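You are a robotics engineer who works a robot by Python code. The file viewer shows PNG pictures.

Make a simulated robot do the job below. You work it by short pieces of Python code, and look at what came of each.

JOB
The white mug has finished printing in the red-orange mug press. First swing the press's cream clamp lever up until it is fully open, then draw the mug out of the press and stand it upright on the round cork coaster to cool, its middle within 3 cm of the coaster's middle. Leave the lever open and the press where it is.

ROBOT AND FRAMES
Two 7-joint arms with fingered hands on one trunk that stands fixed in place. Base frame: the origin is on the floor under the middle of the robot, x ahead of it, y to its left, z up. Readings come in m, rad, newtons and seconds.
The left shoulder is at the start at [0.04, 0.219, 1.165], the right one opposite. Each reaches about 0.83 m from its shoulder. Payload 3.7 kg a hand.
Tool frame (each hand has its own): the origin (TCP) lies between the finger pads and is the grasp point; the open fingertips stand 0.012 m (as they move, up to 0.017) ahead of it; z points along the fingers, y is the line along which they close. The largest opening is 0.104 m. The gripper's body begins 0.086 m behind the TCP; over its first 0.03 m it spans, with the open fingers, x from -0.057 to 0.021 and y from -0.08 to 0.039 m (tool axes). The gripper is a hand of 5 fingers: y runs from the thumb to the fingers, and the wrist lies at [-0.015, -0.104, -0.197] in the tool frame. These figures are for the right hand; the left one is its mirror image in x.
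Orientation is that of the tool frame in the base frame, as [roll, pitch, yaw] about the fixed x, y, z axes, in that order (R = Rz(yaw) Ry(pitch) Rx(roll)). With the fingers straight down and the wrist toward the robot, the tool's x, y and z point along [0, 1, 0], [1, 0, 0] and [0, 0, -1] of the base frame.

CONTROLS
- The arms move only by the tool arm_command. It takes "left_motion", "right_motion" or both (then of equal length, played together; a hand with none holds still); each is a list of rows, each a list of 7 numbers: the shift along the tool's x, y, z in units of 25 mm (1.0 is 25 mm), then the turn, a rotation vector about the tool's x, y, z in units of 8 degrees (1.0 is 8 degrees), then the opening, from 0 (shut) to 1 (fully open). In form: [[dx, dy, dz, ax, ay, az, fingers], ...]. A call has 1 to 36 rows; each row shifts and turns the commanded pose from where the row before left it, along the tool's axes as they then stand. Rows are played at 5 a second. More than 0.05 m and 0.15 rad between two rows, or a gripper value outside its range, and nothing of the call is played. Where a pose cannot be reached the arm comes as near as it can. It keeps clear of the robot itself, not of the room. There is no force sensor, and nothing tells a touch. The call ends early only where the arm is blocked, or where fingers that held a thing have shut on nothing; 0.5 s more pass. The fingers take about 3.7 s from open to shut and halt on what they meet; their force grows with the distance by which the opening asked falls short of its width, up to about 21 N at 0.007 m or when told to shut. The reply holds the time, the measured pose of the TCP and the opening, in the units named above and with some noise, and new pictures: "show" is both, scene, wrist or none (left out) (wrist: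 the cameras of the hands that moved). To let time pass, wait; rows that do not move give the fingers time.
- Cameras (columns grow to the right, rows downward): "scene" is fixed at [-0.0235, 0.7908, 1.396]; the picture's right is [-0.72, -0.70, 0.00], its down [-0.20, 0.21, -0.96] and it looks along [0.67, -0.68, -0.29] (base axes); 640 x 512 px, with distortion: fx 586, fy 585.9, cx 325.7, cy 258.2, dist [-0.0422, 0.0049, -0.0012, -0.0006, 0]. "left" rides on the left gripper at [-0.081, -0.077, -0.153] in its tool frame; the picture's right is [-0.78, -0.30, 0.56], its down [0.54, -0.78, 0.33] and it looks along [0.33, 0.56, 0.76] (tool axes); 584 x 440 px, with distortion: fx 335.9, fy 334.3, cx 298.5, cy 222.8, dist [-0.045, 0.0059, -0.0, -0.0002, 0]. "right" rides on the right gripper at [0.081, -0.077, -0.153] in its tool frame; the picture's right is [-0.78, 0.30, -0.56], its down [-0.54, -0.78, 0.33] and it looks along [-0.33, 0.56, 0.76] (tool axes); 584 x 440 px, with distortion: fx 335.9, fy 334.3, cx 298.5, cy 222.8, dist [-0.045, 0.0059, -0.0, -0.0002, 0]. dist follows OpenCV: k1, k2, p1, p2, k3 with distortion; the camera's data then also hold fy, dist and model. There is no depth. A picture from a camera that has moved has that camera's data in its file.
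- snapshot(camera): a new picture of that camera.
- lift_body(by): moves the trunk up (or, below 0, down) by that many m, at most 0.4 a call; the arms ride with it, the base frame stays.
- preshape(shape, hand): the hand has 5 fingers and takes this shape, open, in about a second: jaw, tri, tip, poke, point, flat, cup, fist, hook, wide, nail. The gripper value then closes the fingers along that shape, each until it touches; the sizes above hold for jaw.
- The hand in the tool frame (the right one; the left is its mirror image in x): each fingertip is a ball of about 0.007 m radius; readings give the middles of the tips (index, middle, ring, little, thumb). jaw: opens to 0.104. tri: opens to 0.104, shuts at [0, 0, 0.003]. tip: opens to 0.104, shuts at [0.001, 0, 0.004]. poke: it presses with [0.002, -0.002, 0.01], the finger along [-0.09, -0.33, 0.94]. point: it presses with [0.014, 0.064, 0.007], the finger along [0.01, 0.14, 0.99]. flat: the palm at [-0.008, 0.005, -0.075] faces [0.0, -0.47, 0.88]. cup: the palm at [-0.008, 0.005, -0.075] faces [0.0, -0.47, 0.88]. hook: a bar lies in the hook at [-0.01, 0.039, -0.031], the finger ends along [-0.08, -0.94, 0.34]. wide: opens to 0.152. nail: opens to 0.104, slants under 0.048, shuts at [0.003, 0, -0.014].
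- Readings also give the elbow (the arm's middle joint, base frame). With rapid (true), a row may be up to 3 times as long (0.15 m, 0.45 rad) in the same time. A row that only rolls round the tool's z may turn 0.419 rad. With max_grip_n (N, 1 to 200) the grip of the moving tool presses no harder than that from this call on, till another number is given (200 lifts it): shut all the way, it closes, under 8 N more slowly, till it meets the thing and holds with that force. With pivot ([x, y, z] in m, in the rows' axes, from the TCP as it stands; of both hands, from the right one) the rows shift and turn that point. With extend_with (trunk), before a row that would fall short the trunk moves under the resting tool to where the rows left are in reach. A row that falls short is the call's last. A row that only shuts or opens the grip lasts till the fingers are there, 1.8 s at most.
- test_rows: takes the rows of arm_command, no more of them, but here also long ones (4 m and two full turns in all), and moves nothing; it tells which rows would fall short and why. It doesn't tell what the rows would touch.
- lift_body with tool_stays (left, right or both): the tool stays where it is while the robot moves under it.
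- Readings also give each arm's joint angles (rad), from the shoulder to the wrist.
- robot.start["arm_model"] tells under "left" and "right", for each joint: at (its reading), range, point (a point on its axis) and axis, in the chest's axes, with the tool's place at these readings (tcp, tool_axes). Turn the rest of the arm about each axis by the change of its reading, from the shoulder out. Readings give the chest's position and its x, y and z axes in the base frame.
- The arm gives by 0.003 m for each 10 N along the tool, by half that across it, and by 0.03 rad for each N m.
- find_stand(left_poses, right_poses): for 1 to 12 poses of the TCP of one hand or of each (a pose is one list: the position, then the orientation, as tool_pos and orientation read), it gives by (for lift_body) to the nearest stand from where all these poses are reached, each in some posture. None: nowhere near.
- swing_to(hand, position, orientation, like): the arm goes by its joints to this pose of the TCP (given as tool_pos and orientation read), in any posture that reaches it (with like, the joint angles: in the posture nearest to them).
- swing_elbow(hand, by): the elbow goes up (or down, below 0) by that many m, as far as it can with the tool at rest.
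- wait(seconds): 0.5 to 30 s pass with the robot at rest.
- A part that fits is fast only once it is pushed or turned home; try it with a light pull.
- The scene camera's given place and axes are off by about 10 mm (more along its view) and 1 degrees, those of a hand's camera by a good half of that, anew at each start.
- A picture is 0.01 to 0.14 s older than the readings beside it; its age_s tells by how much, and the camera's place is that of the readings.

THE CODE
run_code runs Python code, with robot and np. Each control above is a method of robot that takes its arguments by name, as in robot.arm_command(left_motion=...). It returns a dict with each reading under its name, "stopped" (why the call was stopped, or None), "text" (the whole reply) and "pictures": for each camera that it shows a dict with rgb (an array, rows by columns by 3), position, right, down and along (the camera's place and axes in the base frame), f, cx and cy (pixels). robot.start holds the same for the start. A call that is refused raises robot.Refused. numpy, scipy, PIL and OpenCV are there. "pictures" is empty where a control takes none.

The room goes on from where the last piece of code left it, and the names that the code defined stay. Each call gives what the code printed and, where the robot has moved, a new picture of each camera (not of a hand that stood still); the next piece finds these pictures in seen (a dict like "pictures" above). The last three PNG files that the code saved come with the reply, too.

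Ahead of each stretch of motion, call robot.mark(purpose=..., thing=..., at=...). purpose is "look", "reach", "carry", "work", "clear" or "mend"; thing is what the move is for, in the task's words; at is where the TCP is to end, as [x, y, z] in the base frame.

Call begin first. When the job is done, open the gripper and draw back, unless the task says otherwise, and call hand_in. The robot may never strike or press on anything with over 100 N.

Request:
begin()

```text
The code runs in /workdir/runs/start0.
clock: 0.0
left_tool_pos: [0.4381, 0.2245, 1.354]
left_orientation: [3.141, 0.002, 1.573]
left_opening: 0.1037
left_shape: jaw
left_fingertips: [[-0.0064, 0.0586, 0.003], [0.0109, 0.0582, 0.0044], [0.0284, 0.0594, 0.0005], [0.0429, 0.0577, -0.0191], [0.0001, -0.0579, 0.0013]]
left_joint angles: [2.456, 0.73, -1.508, 1.443, -1.419, 1.812, -2.402]
left_elbow: [0.195, 0.415, 1.3593]
right_tool_pos: [0.3421, -0.1149, 1.2915]
right_orientation: [-3.141, -0.003, 1.569]
right_opening: 0.1038
right_shape: jaw
right_fingertips: [[0.0064, 0.0578, 0.0029], [-0.011, 0.0598, 0.0032], [-0.0273, 0.0582, -0.0001], [-0.0432, 0.0568, -0.0193], [-0.0001, -0.0585, 0.0019]]
right_joint angles: [2.33, 0.628, -1.23, 1.892, -1.346, 1.922, -1.82]
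right_elbow: [0.2318, -0.3914, 1.3558]
trunk travel left (down, up): [-0.402, 0.069]
chest position: [0.0018, 0.001, 1.1649]
chest axes: [[1.0, 0.0, -0.0014], [0.0, 1.0, -0.0004], [0.0014, 0.0004, 1.0]]
at 0 s; pictures: scene, right, left
```

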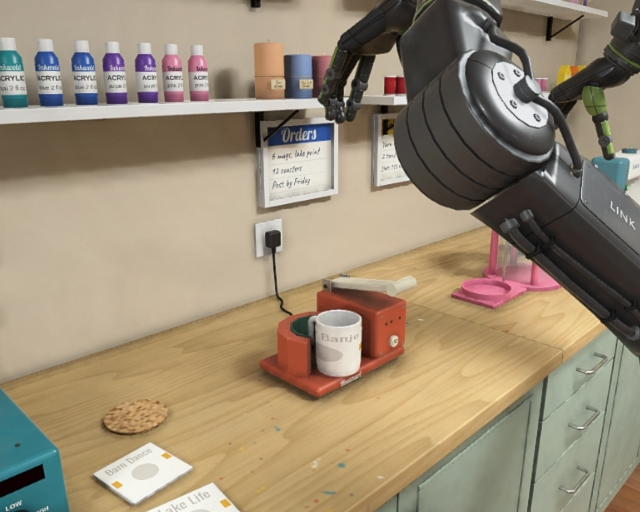

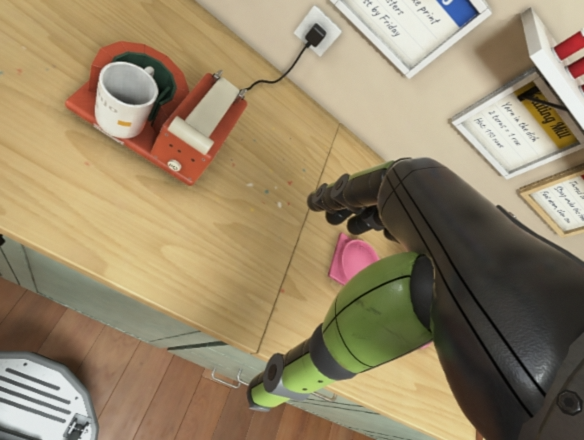

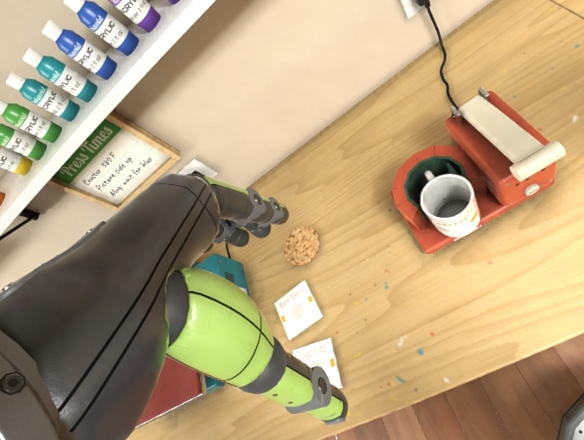

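```python
import cv2, json
from PIL import Image
S=robot.start
print(S.keys())
P0=S['pictures']
for k,v in P0.items():
    print(k,{a:(b if a!='rgb' else b.shape) for a,b in v.items()})
print(S['arm_model'])
def crop(p,box,s,name):
    im=Image.fromarray(np.asarray(p['rgb']).astype(np.uint8)).crop(box)
    im=im.resize((im.width*s,im.height*s),Image.BICUBIC); im.save(name)
crop(P0['scene'],(250,255,430,405),6,'a.png')
crop(P0['right'],(55,30,265,200),5,'b.png')
crop(P0['left'],(380,75,580,265),5,'c.png')
```

```text
dict_keys(['stopped', 'text', 'clock', 'left_tool_pos', 'left_orientation', 'left_opening', 'left_shape', 'left_fingertips', 'left_joint angles', 'left_elbow', 'right_tool_pos', 'right_orientation', 'right_opening', 'right_shape', 'right_fingertips', 'right_joint angles', 'right_elbow', 'trunk travel left (down, up)', 'chest position', 'chest axes', 'pictures', 'arm_model'])
scene {'position': array([-0.0235,  0.7908,  1.396 ]), 'right': array([-0.7156, -0.6985,  0.    ]), 'down': array([-0.2031,  0.2081, -0.9568]), 'along': array([ 0.6683, -0.6847, -0.2908]), 'f': 586.0, 'cx': 325.7, 'cy': 258.2, 'fy': 585.9, 'dist': array([-0.0422,  0.0049, -0.0012, -0.0006,  0.    ]), 'model': 'radial', 'age_s': 0.078, 'rgb': (512, 640, 3)}
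right {'position': array([ 0.2661, -0.0339,  1.445 ]), 'right': array([ 0.2947, -0.7768,  0.5565]), 'down': array([-0.7773, -0.5336, -0.3332]), 'along': array([ 0.5558, -0.3344, -0.7611]), 'f': 335.9, 'cx': 298.5, 'cy': 222.8, 'fy': 334.3, 'dist': array([-0.045 ,  0.0059, -0.    , -0.0002,  0.    ]), 'model': 'radial', 'age_s': 0.097, 'rgb': (440, 584, 3)}
left {'position': array([0.3622, 0.1434, 1.5045]), 'right': array([-0.2962, -0.7769, -0.5556]), 'down': array([-0.7777,  0.5339, -0.3319]), 'along': array([ 0.5545,  0.3337, -0.7623]), 'f': 335.9, 'cx': 298.5, 'cy': 222.8, 'fy': 334.3, 'dist': array([-0.045 ,  0.0059, -0.    , -0.0002,  0.    ]), 'model': 'radial', 'age_s': 0.091, 'rgb': (440, 584, 3)}
{'left': {'at': [2.45515, 0.72867, -1.50814, 1.44269, -1.41878, 1.81113, -2.40157], 'range': [[-1.15192, 2.96706], [-0.40143, 2.56563], [-2.56563, 2.56563], [0.03491, 2.51327], [-2.86234, 2.86234], [-2.00713, 2.00713], [-3.00197, 3.00197]], 'point': [[0.0383, 0.1502, 0.0007], [0.0383, 0.2187, 0.0007], [0.0832, 0.282, 0.0557], [0.1955, 0.4149, 0.1952], [0.2441, 0.3688, 0.2636], [0.3296, 0.2387, 0.3877], [0.3628, 0.2386, 0.3438]], 'axis': [[0.0, -1.0, -0.0004], [-0.7744, -0.0002, 0.6326], [-0.472, -0.6657, -0.578], [0.7993, -0.0465, -0.5991], [-0.4292, 0.6537, -0.6233], [0.5367, 0.7396, 0.4061], [-0.6034, 0.0001, 0.7974]], 'slides': [False, False, False, False, False, False, False], 'tcp': [0.4344, 0.2236, 0.1907], 'tool_axes': [[-0.0013, 1.0, -0.0011], [1.0, 0.0013, 0.002], [0.002, -0.0011, -1.0]]}, 'right': {'at': [2.32932, 0.62849, -1.22993, 1.89124, -1.346, 1.92213, -1.8209], 'range': [[-1.15192, 2.96706], [-0.40143, 2.56563], [-2.56563, 2.56563], [0.03491, 2.51327], [-2.86234, 2.86234], [-2.00713, 2.00713], [-3.00197, 3.00197]], 'point': [[0.0383, -0.1511, 0.0006], [0.0383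, -0.2196, 0.0006], [0.0941, -0.2756, 0.0536], [0.2278, -0.3909, 0.1897], [0.2379, -0.3121, 0.2433], [0.2335, -0.1312, 0.3263], [0.2668, -0.1311, 0.2825]], 'axis': [[0.0, -1.0, -0.0004], [0.6888, 0.0003, -0.7249], [0.5864, -0.5881, 0.557], [-0.7916, -0.2706, 0.5478], [-0.022, 0.9086, 0.417], [-0.7716, 0.2497, -0.585], [0.6044, 0.0015, -0.7966]], 'slides': [False, False, False, False, False, False, False], 'tcp': [0.3386, -0.1158, 0.1295], 'tool_axes': [[0.0009, 1.0, 0.0026], [1.0, -0.0009, 0.0033], [0.0033, 0.0026, -1.0]]}}
at 0 s; pictures: a.png, b.png, c.png
```

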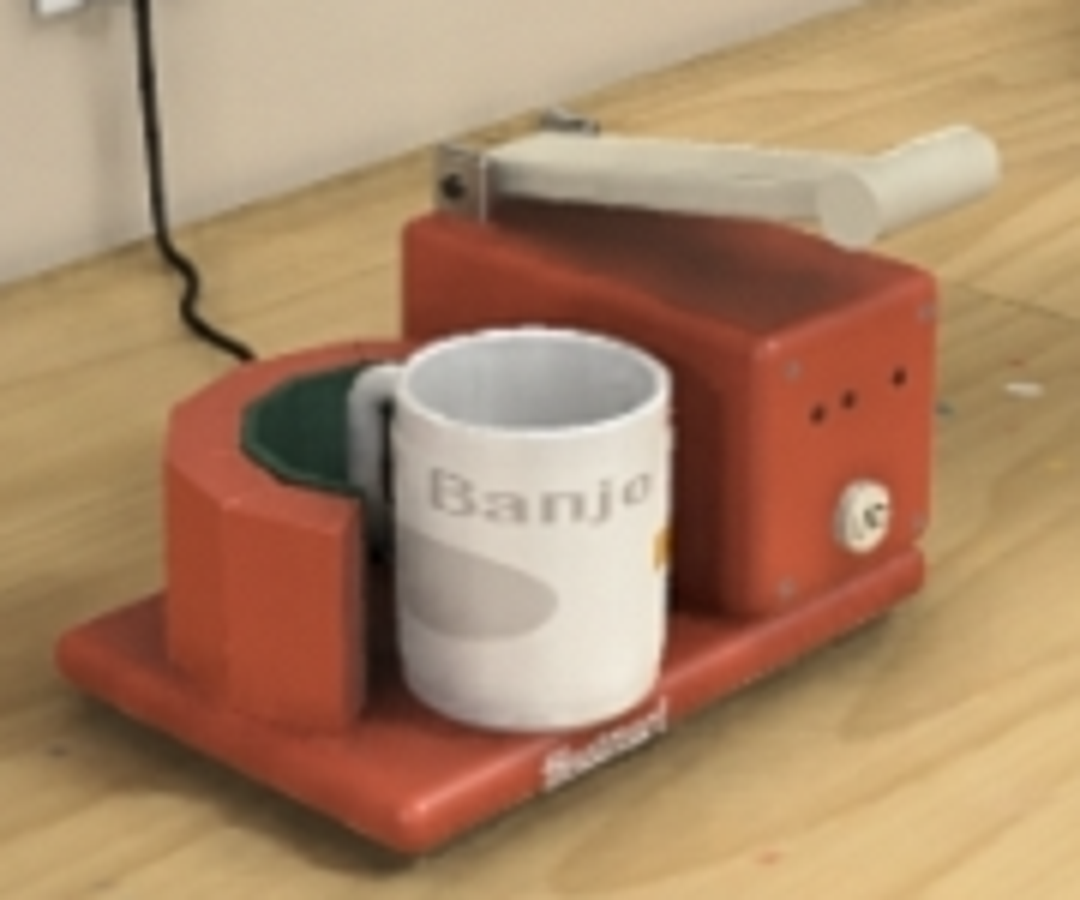

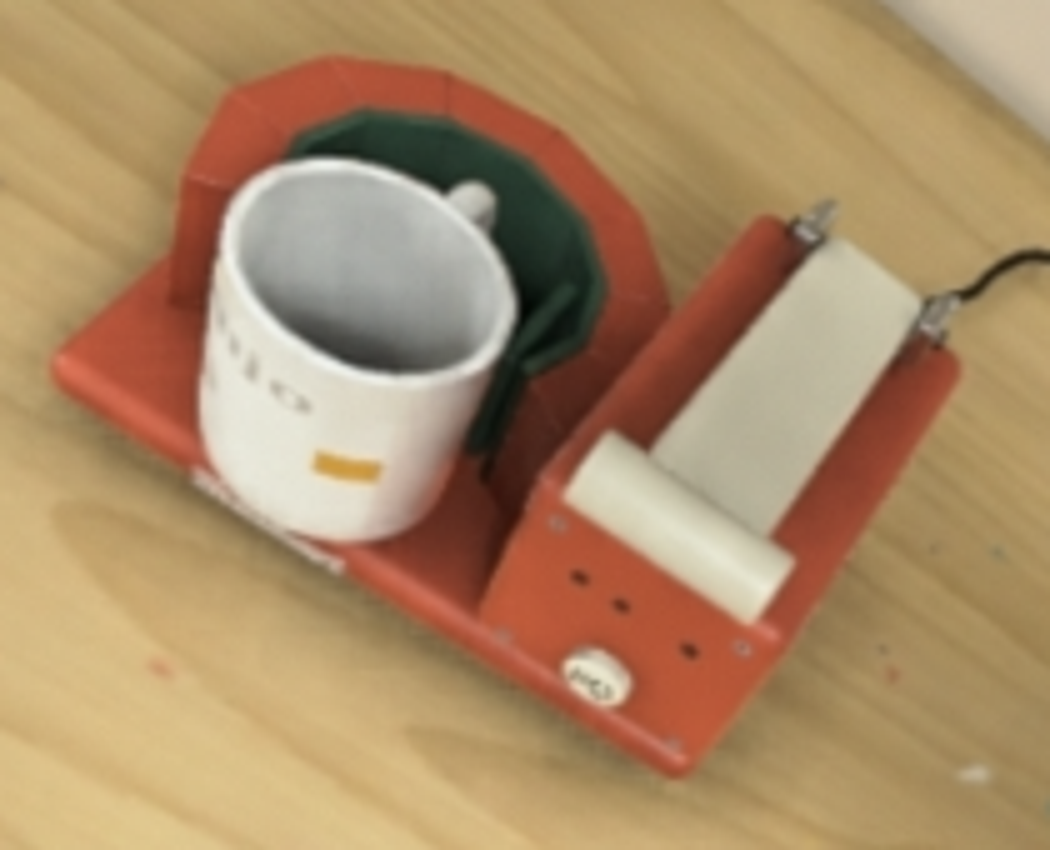

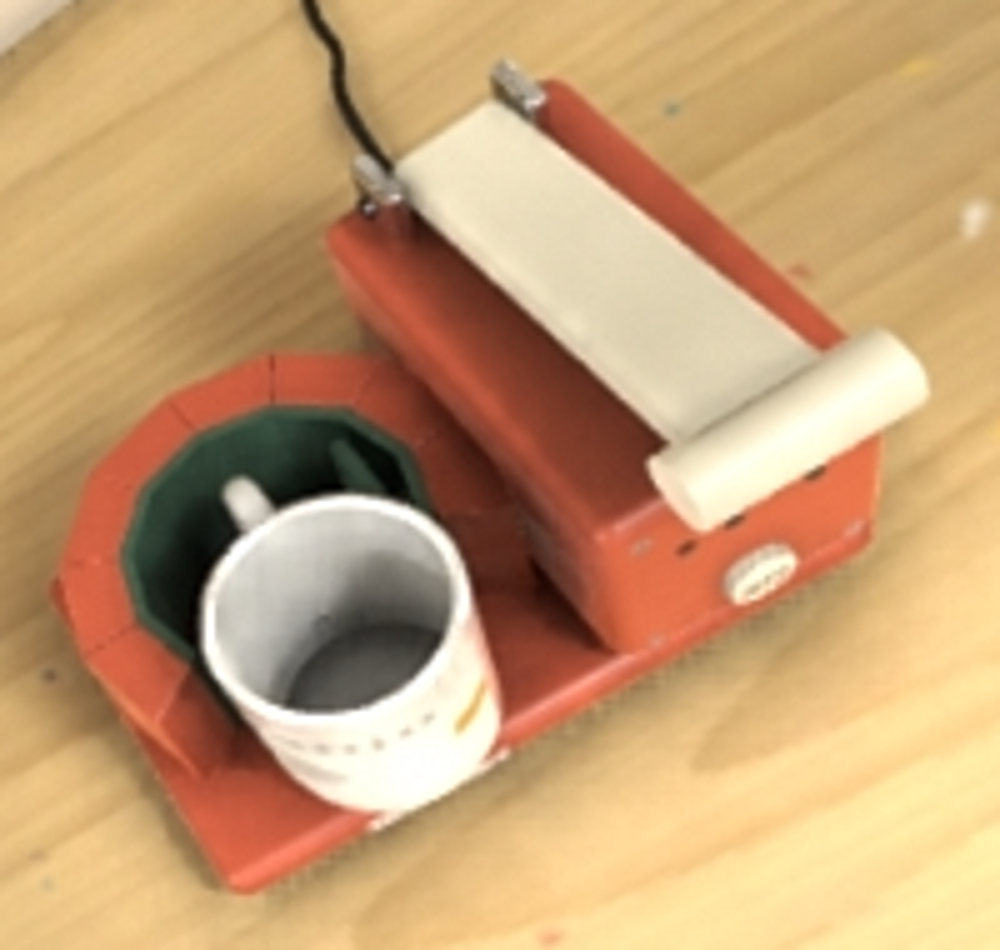

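```python
def avg(cam,n=6):
    ps=[robot.snapshot(camera=cam)['pictures'][cam] for i in range(n)]
    p=dict(ps[0]); p['rgb']=np.mean([np.asarray(q['rgb'],float) for q in ps],0).round().astype(np.uint8)
    for k in ['position','right','down','along']: p[k]=np.mean([q[k] for q in ps],0)
    return p
A0={c:avg(c) for c in ['scene','left','right']}
for c in A0: print(c,[A0[c][k] for k in ['position','right','down','along']])
crop(A0['scene'],(0,0,640,512),2,'a.png')
crop(A0['right'],(0,0,584,440),2,'b.png')
crop(A0['left'],(0,0,584,440),2,'c.png')
```

```text
scene [array([-0.0235,  0.7908,  1.396 ]), array([-0.7156, -0.6985,  0.    ]), array([-0.2031,  0.2081, -0.9568]), array([ 0.6683, -0.6847, -0.2908])]
left [array([0.3622, 0.1434, 1.5045]), array([-0.2962, -0.7769, -0.5556]), array([-0.7777,  0.5339, -0.3319]), array([ 0.5545,  0.3337, -0.7623])]
right [array([ 0.2661, -0.0339,  1.445 ]), array([ 0.2947, -0.7768,  0.5565]), array([-0.7773, -0.5336, -0.3332]), array([ 0.5558, -0.3344, -0.7611])]
at 0 s; pictures: a.png, b.png, c.png
```

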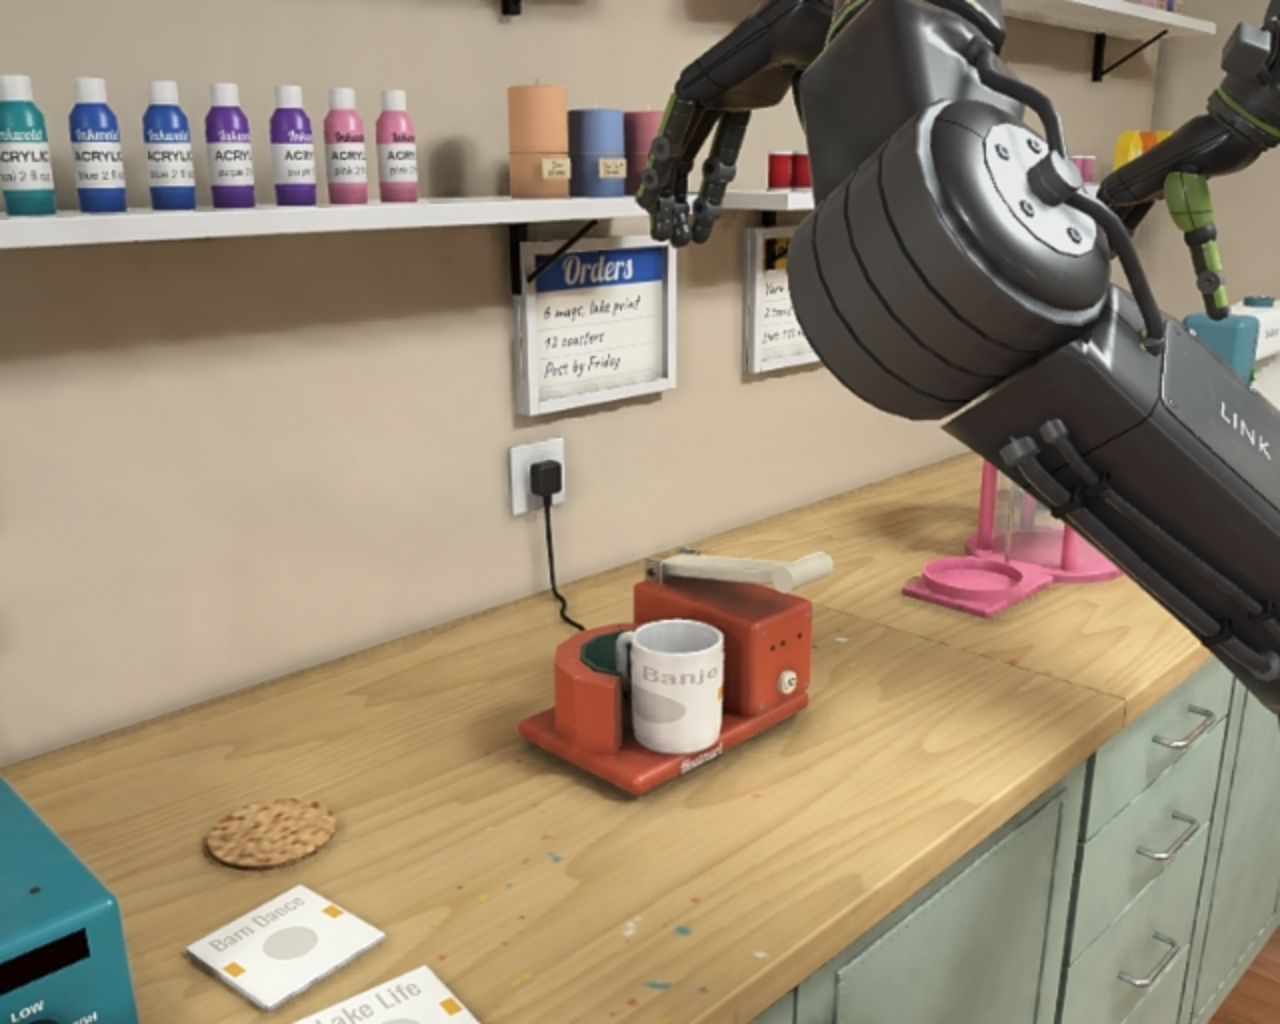

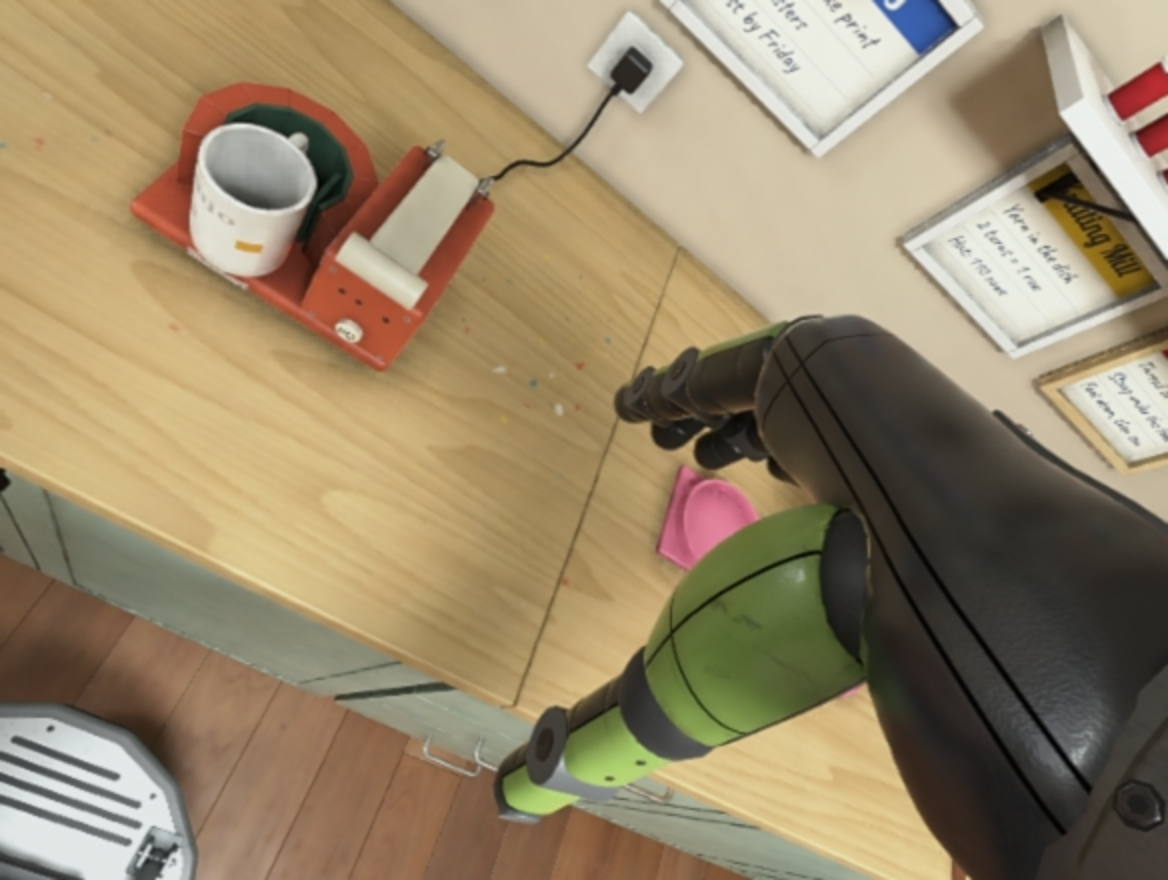

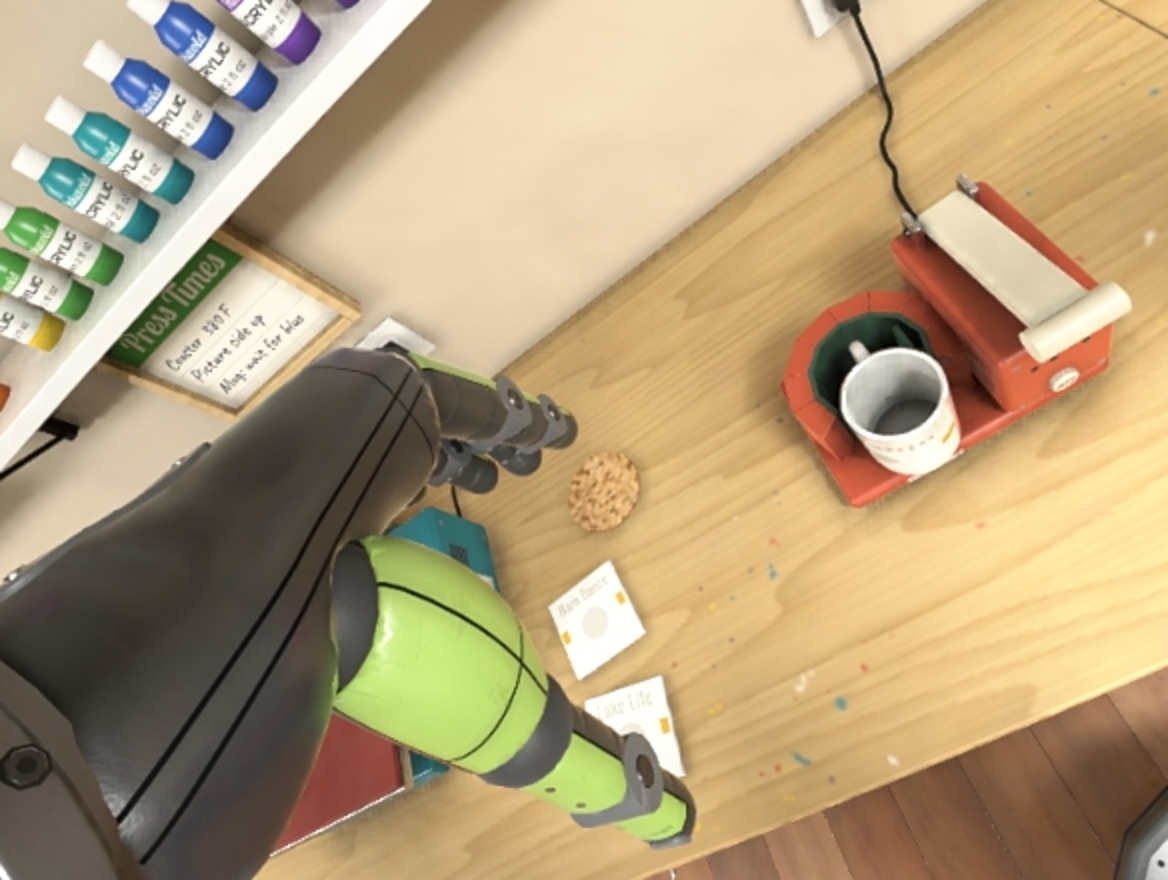

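```python
from scipy.spatial.transform import Rotation as Rot
from scipy.optimize import least_squares
np.set_printoptions(precision=4,suppress=True,linewidth=160)
def K(p): return np.array([[p['f'],0,p['cx']],[0,p['fy'],p['cy']],[0,0,1]])
def camRT(p,corr=None):
    R=np.array([p['right'],p['down'],p['along']]).T
    U,_,V=np.linalg.svd(R); R=U@V; t=np.array(p['position'],float)
    if corr is not None:
        t=t+R@corr[:3]; R=R@Rot.from_rotvec(corr[3:]).as_matrix()
    return R,t
def proj(p,X,corr=None):
    R,t=camRT(p,corr); Xc=(np.atleast_2d(X)-t)@R
    x=Xc[:,0]/Xc[:,2]; y=Xc[:,1]/Xc[:,2]; k1,k2,p1,p2,k3=p['dist']; r2=x*x+y*y
    d=1+k1*r2+k2*r2*r2
    xd=x*d+2*p1*x*y+p2*(r2+2*x*x); yd=y*d+p1*(r2+2*y*y)+2*p2*x*y
    return np.stack([p['f']*xd+p['cx'],p['fy']*yd+p['cy']],1)
def ray(p,uv,corr=None):
    R,t=camRT(p,corr); n=cv2.undistortPoints(np.array([[uv]],float),K(p),np.array(p['dist']))[0,0]
    d=R@np.array([n[0],n[1],1]); return t,d/np.linalg.norm(d)
def tri(rs):
    A=sum(np.eye(3)-np.outer(d,d) for t,d in rs); b=sum((np.eye(3)-np.outer(d,d))@t for t,d in rs)
    X=np.linalg.solve(A,b); return X,[np.linalg.norm(np.cross(X-t,d)) for t,d in rs]
def un(o,s): return lambda u,v:(o[0]+(u+.5)/s-.5,o[1]+(v+.5)/s-.5)
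sc=un((250,255),6); rc=un((55,30),5); lc=un((380,75),5); f2=un((0,0),2)
obs={
'button':dict(scene=sc(868,517),right=rc(593,682),left=lc(763,580)),
'led1':dict(scene=sc(818,413),right=rc(579,578),left=lc(686,548)),
'led2':dict(scene=sc(850,399),right=rc(621,605),left=lc(735,521)),
'led3':dict(scene=sc(899,377),right=rc(689,651),left=lc(816,473)),
'sTL':dict(scene=sc(793,371),right=rc(557,523),left=lc(641,546)),
'sBL':dict(scene=sc(787,587),right=rc(503,635),left=lc(656,640)),
'sBR':dict(scene=sc(918,522),right=rc(675,745),left=lc(853,529)),
'sTR':dict(scene=sc(927,312),right=rc(741,648)),
'T_red':dict(scene=sc(768,857),right=rc(161,666),left=lc(551,937)),
'T_white':dict(scene=sc(1022,388),right=rc(974,773),left=lc(974,218)),
'hL':dict(scene=sc(846,207),left=lc(673,493)),
'pinL':dict(scene=sc(452,185),left=lc(368,208)),
'T_blue':dict(scene=f2(683,931),left=f2(841,703)),
'T_w2':dict(scene=f2(761,954),left=f2(893,760)),
'T_b2':dict(scene=f2(657,986),left=f2(801,759)),
'T_b3':dict(scene=f2(556,858),left=f2(772,573),right=f2(1,146)),
'T_r3':dict(scene=f2(546,836),left=f2(773,541),right=f2(39,142)),
'T_r4':dict(scene=f2(695,900),left=f2(865,667)),
'card1':dict(scene=f2(332,911),left=f2(621,598)),
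'card2':dict(scene=f2(234,969),left=f2(566,638)),
'card3':dict(scene=f2(451,1006),left=f2(664,725)),
'outletBL':dict(scene=f2(514,516),left=f2(817,37),right=f2(587,65)),
'outletTL':dict(scene=f2(511,448),right=f2(630,11)),
'outletTR':dict(scene=f2(564,437),right=f2(683,63)),
'ordersBR':dict(scene=f2(677,388),right=f2(818,157)),
'T_seam':dict(scene=f2(1125,700),right=f2(517,699)),
'coaster':dict(scene=f2(271,831),left=f2(604,491)),
}
cams=['scene','left','right']; names=list(obs)
X0=np.array([tri([ray(A0[c],uv) for c,uv in obs[n].items()])[0] for n in names])
for n in names: print(n,*tri([ray(A0[c],uv) for c,uv in obs[n].items()])[:1],np.round(tri([ray(A0[c],uv) for c,uv in obs[n].items()])[1],4))
def res(v):
    C={c:v[6*i:6*i+6] for i,c in enumerate(cams)}; zt=v[18]; X=v[19:].reshape(-1,3); r=[]
    for n,x in zip(names,X):
        for c,uv in obs[n].items(): r+=list((proj(A0[c],x,C[c])[0]-uv)/0.5)
        if n.startswith('T_'): r.append((x[2]-zt)/0.0005)
    r+=list(C['scene']/np.array([.006,.006,.01,.01,.01,.01]))
    for c in ['left','right']: r+=list(C[c]/np.array([.0035,.0035,.005,.006,.006,.006]))
    return np.array(r)
sol=least_squares(res,np.r_[np.zeros(18),0.9,X0.ravel()],loss='soft_l1')
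CORR={c:sol.x[6*i:6*i+6] for i,c in enumerate(cams)}; print(CORR,sol.x[18],np.abs(res(sol.x)).max(),np.std(res(sol.x)))
PT=dict(zip(names,sol.x[19:].reshape(-1,3)))
for n in names: print(n,PT[n])
```

```text
button [ 0.5783 -0.0015  0.9379] [0.0037 0.0092 0.0086]
led1 [0.5838 0.0177 0.9767] [0.0034 0.0086 0.0082]
led2 [0.5833 0.003  0.9771] [0.0037 0.009  0.0083]
led3 [ 0.5835 -0.0214  0.9769] [0.0037 0.0089 0.0084]
sTL [0.584  0.0302 0.9942] [0.0035 0.0084 0.008 ]
sBL [0.5837 0.0306 0.9238] [0.0038 0.0088 0.0082]
sBR [ 0.5836 -0.0341  0.9237] [0.004  0.0097 0.0091]
sTR [ 0.5876 -0.0404  0.9938] [0.0043 0.0043]
T_red [0.526  0.1083 0.8875] [0.004  0.0088 0.0077]
T_white [ 0.6333 -0.1271  0.9342] [0.0235 0.014  0.02  ]
hL [0.561  0.0349 1.0526] [0.0021 0.0021]
pinL [0.715  0.0366 1.0209] [0.0002 0.0002]
T_blue [0.4411 0.2863 0.8896] [0.0017 0.0017]
T_w2 [0.3866 0.2688 0.89  ] [0.002 0.002]
T_b2 [0.4144 0.3392 0.8892] [0.0013 0.0013]
T_b3 [0.5775 0.2853 0.8872] [0.0042 0.0087 0.0106]
T_r3 [0.6028 0.2716 0.8878] [0.0023 0.0065 0.0072]
T_r4 [0.459  0.2541 0.8896] [0.0015 0.0015]
card1 [0.6232 0.4478 0.8956] [0.0004 0.0004]
card2 [0.6139 0.5266 0.896 ] [0.0002 0.0002]
card3 [0.4869 0.4481 0.8959] [0.0013 0.0013]
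outletBL [ 1.0171 -0.0403  0.999 ] [0.0038 0.0086 0.0118]
outletTL [ 1.0289 -0.0482  1.0792] [0.0052 0.0052]
outletTR [ 1.0227 -0.1252  1.0809] [0.0055 0.0055]
ordersBR [ 1.0012 -0.3015  1.1206] [0.0062 0.0062]
T_seam [ 0.3885 -0.2988  0.8811] [0.0102 0.0102]
coaster [0.7503 0.4248 0.893 ] [0.0015 0.0015]
{'scene': array([ 0.0015,  0.0067, -0.0006, -0.0039, -0.007 , -0.0005]), 'left': array([ 0.0013, -0.0033, -0.0033,  0.0036,  0.0037, -0.0045]), 'right': array([-0.0023, -0.0017, -0.0026, -0.0221, -0.0067,  0.0011])} 0.8726471372064858 38.74565317047632 3.4714417571038667
button [ 0.5837 -0.0062  0.9211]
led1 [0.5895 0.0135 0.9608]
led2 [ 0.5892 -0.0016  0.961 ]
led3 [ 0.5895 -0.0268  0.9605]
sTL [0.5898 0.0265 0.9787]
sBL [0.5888 0.0268 0.9071]
sBR [ 0.5893 -0.0399  0.9061]
sTR [ 0.5895 -0.0396  0.9786]
T_red [0.5284 0.1067 0.8726]
T_white [ 0.6766 -0.1473  0.8728]
hL [0.5742 0.0237 1.0344]
pinL [0.7353 0.0242 1.0005]
T_blue [0.4467 0.2838 0.8726]
T_w2 [0.391  0.2656 0.8728]
T_b2 [0.419  0.3378 0.8727]
T_b3 [0.5801 0.2865 0.8726]
T_r3 [0.6066 0.2729 0.8727]
T_r4 [0.4652 0.2509 0.8725]
card1 [0.633  0.4493 0.8786]
card2 [0.6225 0.5294 0.8795]
card3 [0.4925 0.4489 0.8798]
outletBL [ 1.0424 -0.0505  0.9762]
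outletTL [ 1.0455 -0.0529  1.0583]
outletTR [ 1.0409 -0.1324  1.0592]
ordersBR [ 1.0253 -0.3171  1.0976]
T_seam [ 0.3841 -0.2976  0.8725]
coaster [0.7646 0.4264 0.875 ]
at 0 s; pictures: none, as the robot has not moved
```

```python
obs['T_white']=dict(right=rc(974,773),left=lc(974,218))
obs['T_white2']=dict(scene=sc(1022,388),right=f2(559,409))
names=list(obs)
X0=np.array([tri([ray(A0[c],uv) for c,uv in obs[n].items()])[0] for n in names])
sol=least_squares(res,np.r_[np.zeros(18),0.9,X0.ravel()],loss='soft_l1')
CORR={c:sol.x[6*i:6*i+6] for i,c in enumerate(cams)}; print(CORR,sol.x[18],np.abs(res(sol.x)).max(),np.std(res(sol.x)))
PT=dict(zip(names,sol.x[19:].reshape(-1,3)))
for n in names: print(n,PT[n],[np.round(proj(A0[c],PT[n],CORR[c])[0]-uv,1) for c,uv in obs[n].items()])
def RR(o): return Rot.from_euler('xyz',o).as_matrix()
def tips(r,h): return np.array(r[h+'_tool_pos'])+np.array(r[h+'_fingertips'])@RR(r[h+'_orientation']).T
def show(p,box,s,name,pts=[],corr=None,col=(255,0,0),lines=[],rad=None):
    im=Image.fromarray(np.asarray(p['rgb']).astype(np.uint8)).crop(box); im=np.array(im.resize((im.width*s,im.height*s),Image.BICUBIC))
    f=lambda X:((proj(p,X,corr)-np.array(box[:2])+.5)*s-.5)
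    for X in pts:
        q=f(X)[0]; cv2.circle(im,(int(q[0]),int(q[1])),2,col,-1)
        if rad: 
            R_,t_=camRT(p,corr); cv2.circle(im,(int(q[0]),int(q[1])),int(rad*p['f']*s/((X-t_)@R_[:,2])),col,1)
    for L in lines: cv2.polylines(im,[f(np.array(L)).round().astype(np.int32)],False,(0,120,255),1,cv2.LINE_AA)
    Image.fromarray(im).save(name)
show(A0['scene'],(300,50,400,140),10,'a.png',tips(S,'left'),CORR['scene'],rad=.007)
show(A0['right'],(220,160,420,430),4,'b.png',tips(S,'right'),CORR['right'],rad=.007)
show(A0['left'],(180,160,380,430),4,'c.png',tips(S,'left'),CORR['left'],rad=.007)
```

```text
{'scene': array([-0.    ,  0.0088,  0.0007,  0.0014, -0.0041, -0.0027]), 'left': array([ 0.002 , -0.0035, -0.0048,  0.0041,  0.003 , -0.0059]), 'right': array([-0.0026, -0.0017, -0.0037, -0.0196, -0.0037, -0.0012])} 0.8758528838989728 3.476430552561851 0.6674863513089653
button [ 0.5822 -0.0065  0.9261] [array([0.1, 0.2]), array([-0.1, -0.3]), array([ 0.1, -0.1])]
led1 [0.588  0.0132 0.9654] [array([0.1, 0.1]), array([ 0.1, -0.2]), array([0.1, 0. ])]
led2 [ 0.5876 -0.0018  0.9658] [array([0., 0.]), array([-0.1,  0. ]), array([-0. , -0.1])]
led3 [ 0.5879 -0.0269  0.9654] [array([0.1, 0.1]), array([ 0. , -0.1]), array([-0., -0.])]
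sTL [0.5883 0.0261 0.9832] [array([-0.1, -0. ]), array([0., 0.]), array([0. , 0.1])]
sBL [0.5874 0.0262 0.912 ] [array([0. , 0.1]), array([ 0.1, -0.4]), array([0.2, 0.1])]
sBR [ 0.5877 -0.0399  0.9114] [array([0.1, 0.2]), array([-0.2, -0.4]), array([ 0.2, -0.2])]
sTR [ 0.5878 -0.0395  0.9837] [array([0.1, 0. ]), array([ 0. , -0.1])]
T_red [0.5278 0.1055 0.876 ] [array([-0.1,  0.1]), array([0.3, 0.3]), array([-0.3,  0.1])]
T_white [ 0.6767 -0.1471  0.8758] [array([ 0.1, -0.1]), array([0. , 0.1])]
hL [0.5728 0.0233 1.0386] [array([-0.2, -0. ]), array([0.1, 0.1])]
pinL [0.7327 0.0241 1.0054] [array([0.3, 0.1]), array([-0.2, -0.1])]
T_blue [0.4463 0.2821 0.8758] [array([ 0. , -0.1]), array([-0. ,  0.1])]
T_w2 [0.3909 0.264  0.876 ] [array([0. , 0.2]), array([ 0. , -0.2])]
T_b2 [0.4186 0.3361 0.8758] [array([0.2, 0. ]), array([-0.2, -0.1])]
T_b3 [0.5793 0.2847 0.8758] [array([-0.6, -0.6]), array([ 0.3, -0.9]), array([-1.7,  1.5])]
T_r3 [0.6055 0.2712 0.876 ] [array([0. , 0.3]), array([-0.1,  0.3]), array([ 0.4, -0.1])]
T_r4 [0.4648 0.2493 0.8757] [array([ 0.2, -0.1]), array([-0.2,  0. ])]
card1 [0.6317 0.4471 0.8816] [array([0.1, 0.1]), array([-0.2, -0.1])]
card2 [0.6212 0.527  0.8822] [array([-0.2, -0.1]), array([0.4, 0.2])]
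card3 [0.4918 0.4469 0.8824] [array([-0.3, -0.1]), array([0.5, 0.2])]
outletBL [ 1.0362 -0.0494  0.983 ] [array([-0.2, -0.5]), array([-0.1,  0.2]), array([0.1, 0.4])]
outletTL [ 1.0394 -0.0515  1.0645] [array([0., 0.]), array([ 0., -0.])]
outletTR [ 1.0344 -0.1302  1.0658] [array([0., 0.]), array([ 0., -0.])]
ordersBR [ 1.0174 -0.3125  1.1052] [array([-0.1, -0.2]), array([-0.1,  0.1])]
T_seam [ 0.3843 -0.2982  0.8757] [array([-0.9, -0.8]), array([-0.2,  1. ])]
coaster [0.7626 0.4241 0.8784] [array([0.2, 0.2]), array([-0.5, -0.2])]
T_white2 [ 0.6781 -0.2249  0.8758] [array([0.3, 0.1]), array([ 0. , -0.4])]
at 0 s; pictures: a.png, b.png, c.png
```

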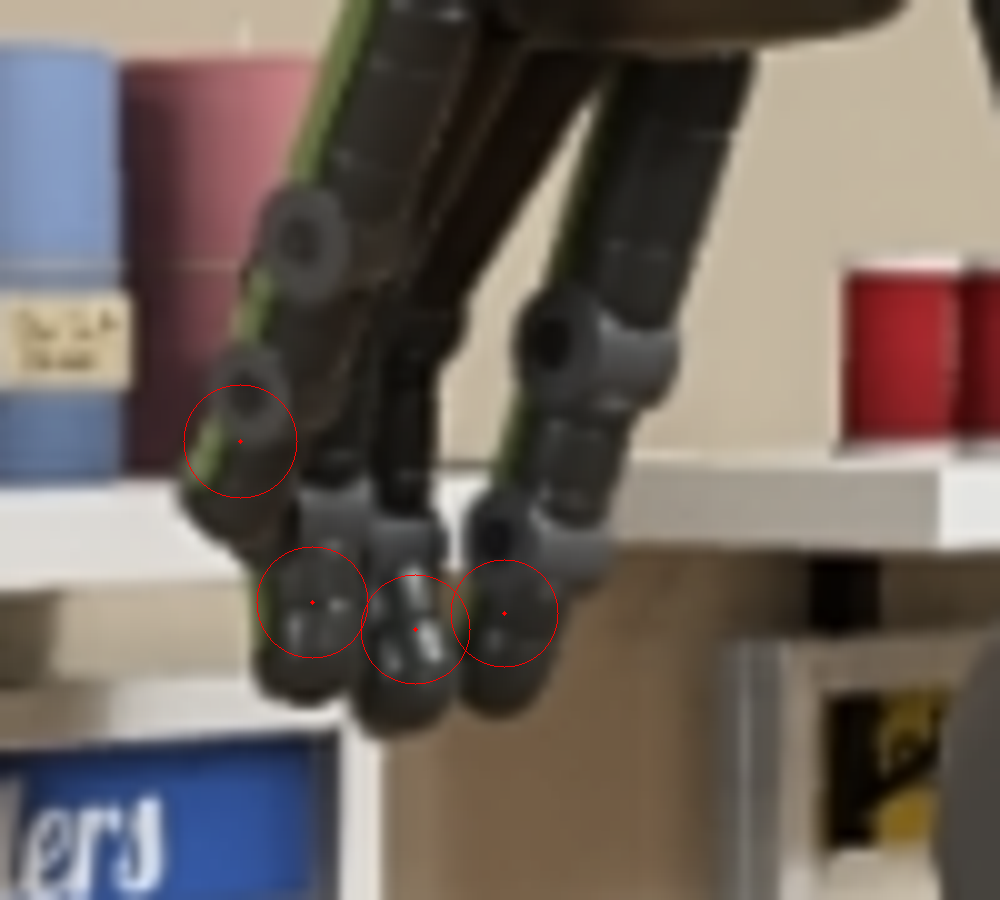

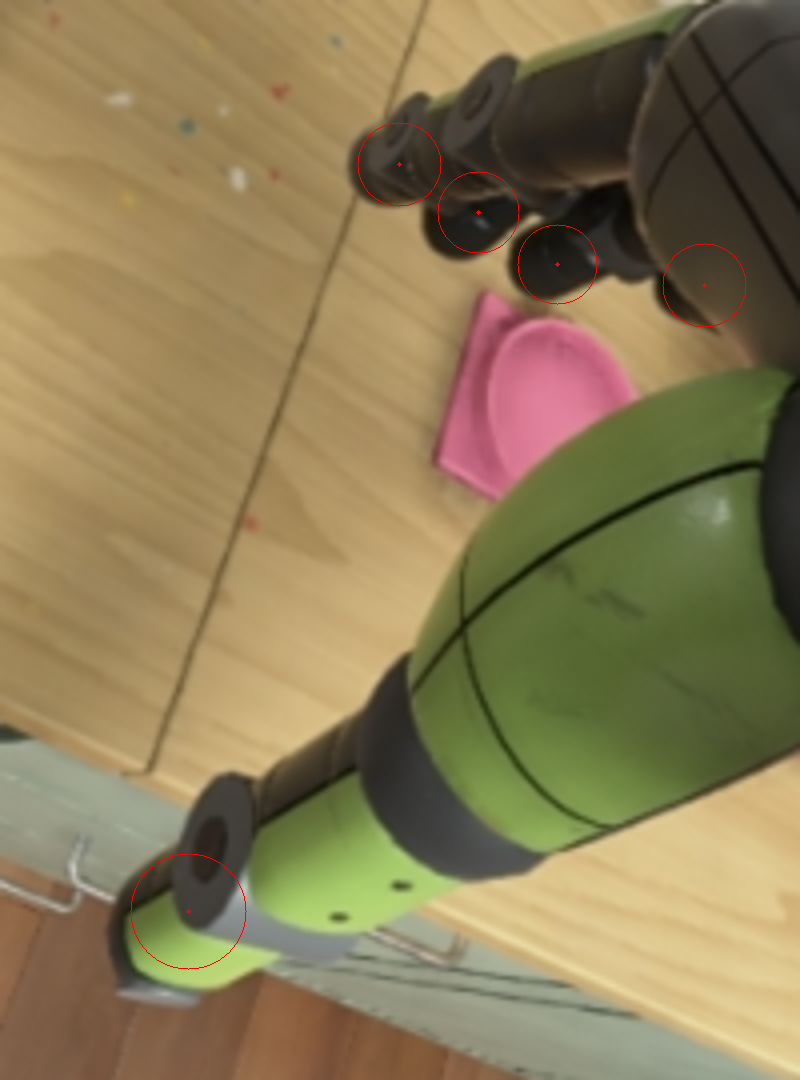

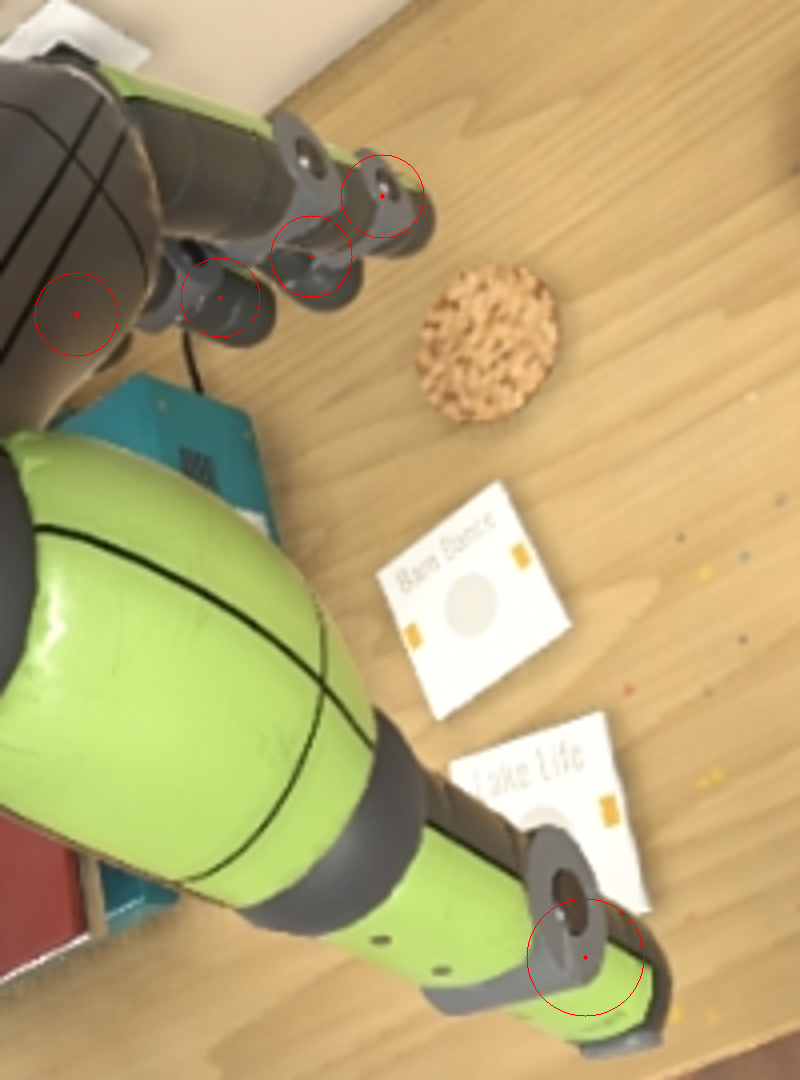

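```python
nomR=np.array([[0.006,0.059,0.003],[-0.011,0.059,0.004],[-0.028,0.059,0],[-0.043,0.057,-0.019],[0,-0.058,0.002]])
s_=un((300,50),10); r_=un((220,160),4); l_=un((180,160),4)
TL=tips(S,'left'); TR=tips(S,'right')
tobs=[('scene',TL[0],s_(500,668)),('scene',TL[1],s_(404,686)),('scene',TL[2],s_(305,652)),('scene',TL[3],s_(237,492)),
('right',TR[0],r_(388,166)),('right',TR[1],r_(462,221)),('right',TR[2],r_(547,262)),
('left',TL[0],l_(396,218)),('left',TL[1],l_(325,272)),('left',TL[2],l_(238,310))]
obs['T_b3'].pop('right',None)
def res2(v):
    dz=v[-1]; r=list(res(v[:-1])); C={c:v[6*i:6*i+6] for i,c in enumerate(cams)}
    for c,X,uv in tobs: r+=list((proj(A0[c],X-[0,0,dz],C[c])[0]-uv)/(1.0 if c=='scene' else 1.5))
    r.append((dz-0.001)/0.0015); return np.array(r)
sol2=least_squares(res2,np.r_[sol.x,0],loss='soft_l1')
CORR={c:sol2.x[6*i:6*i+6] for i,c in enumerate(cams)}; print(CORR,sol2.x[18],sol2.x[-1],res2(sol2.x)[-21:])
PT=dict(zip(names,sol2.x[19:-1].reshape(-1,3)))
for n in names: print(n,PT[n])
crop(A0['scene'],(300,265,425,390),8,'a.png')
crop(A0['right'],(140,55,260,195),8,'b.png')
crop(A0['left'],(440,80,575,215),8,'c.png')
```

```text
{'scene': array([ 0.0007,  0.003 ,  0.0005,  0.0004, -0.0041, -0.0025]), 'left': array([ 0.0011, -0.0058, -0.0087,  0.004 ,  0.0016, -0.0054]), 'right': array([-0.0018, -0.0013, -0.0046, -0.0173, -0.0018,  0.003 ])} 0.8809370775289719 0.0013665423264102082 [-0.176  -0.4246  0.4629 -0.5128  0.087   0.2582 -0.3528  0.3279 -0.2668  0.3271  0.5183 -0.9633 -0.4586  0.6644  0.0278 -0.7208  0.1523  0.0394 -0.2265
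  0.3324  0.2444]
button [ 0.5821 -0.0073  0.9312]
led1 [0.5878 0.0123 0.9704]
led2 [ 0.5874 -0.0026  0.9707]
led3 [ 0.5877 -0.0276  0.9704]
sTL [0.5881 0.0251 0.9881]
sBL [0.5874 0.0254 0.917 ]
sBR [ 0.5875 -0.0406  0.9165]
sTR [ 0.5873 -0.0401  0.9886]
T_red [0.528  0.1044 0.881 ]
T_white [ 0.6764 -0.1474  0.8809]
hL [0.5726 0.0224 1.0434]
pinL [0.7325 0.0231 1.0102]
T_blue [0.4464 0.281  0.8809]
T_w2 [0.391  0.2629 0.8811]
T_b2 [0.4187 0.3349 0.8809]
T_b3 [0.5775 0.2844 0.881 ]
T_r3 [0.6061 0.2697 0.881 ]
T_r4 [0.4648 0.2482 0.8808]
card1 [0.6317 0.446  0.8868]
card2 [0.6212 0.5258 0.8875]
card3 [0.4919 0.4457 0.8876]
outletBL [ 1.0367 -0.0508  0.9873]
outletTL [ 1.0404 -0.0534  1.0687]
outletTR [ 1.0352 -0.1322  1.0699]
ordersBR [ 1.0179 -0.3145  1.109 ]
T_seam [ 0.3841 -0.2965  0.8808]
coaster [0.7625 0.4229 0.8835]
T_white2 [ 0.6774 -0.2247  0.8809]
at 0 s; pictures: a.png, b.png, c.png
```

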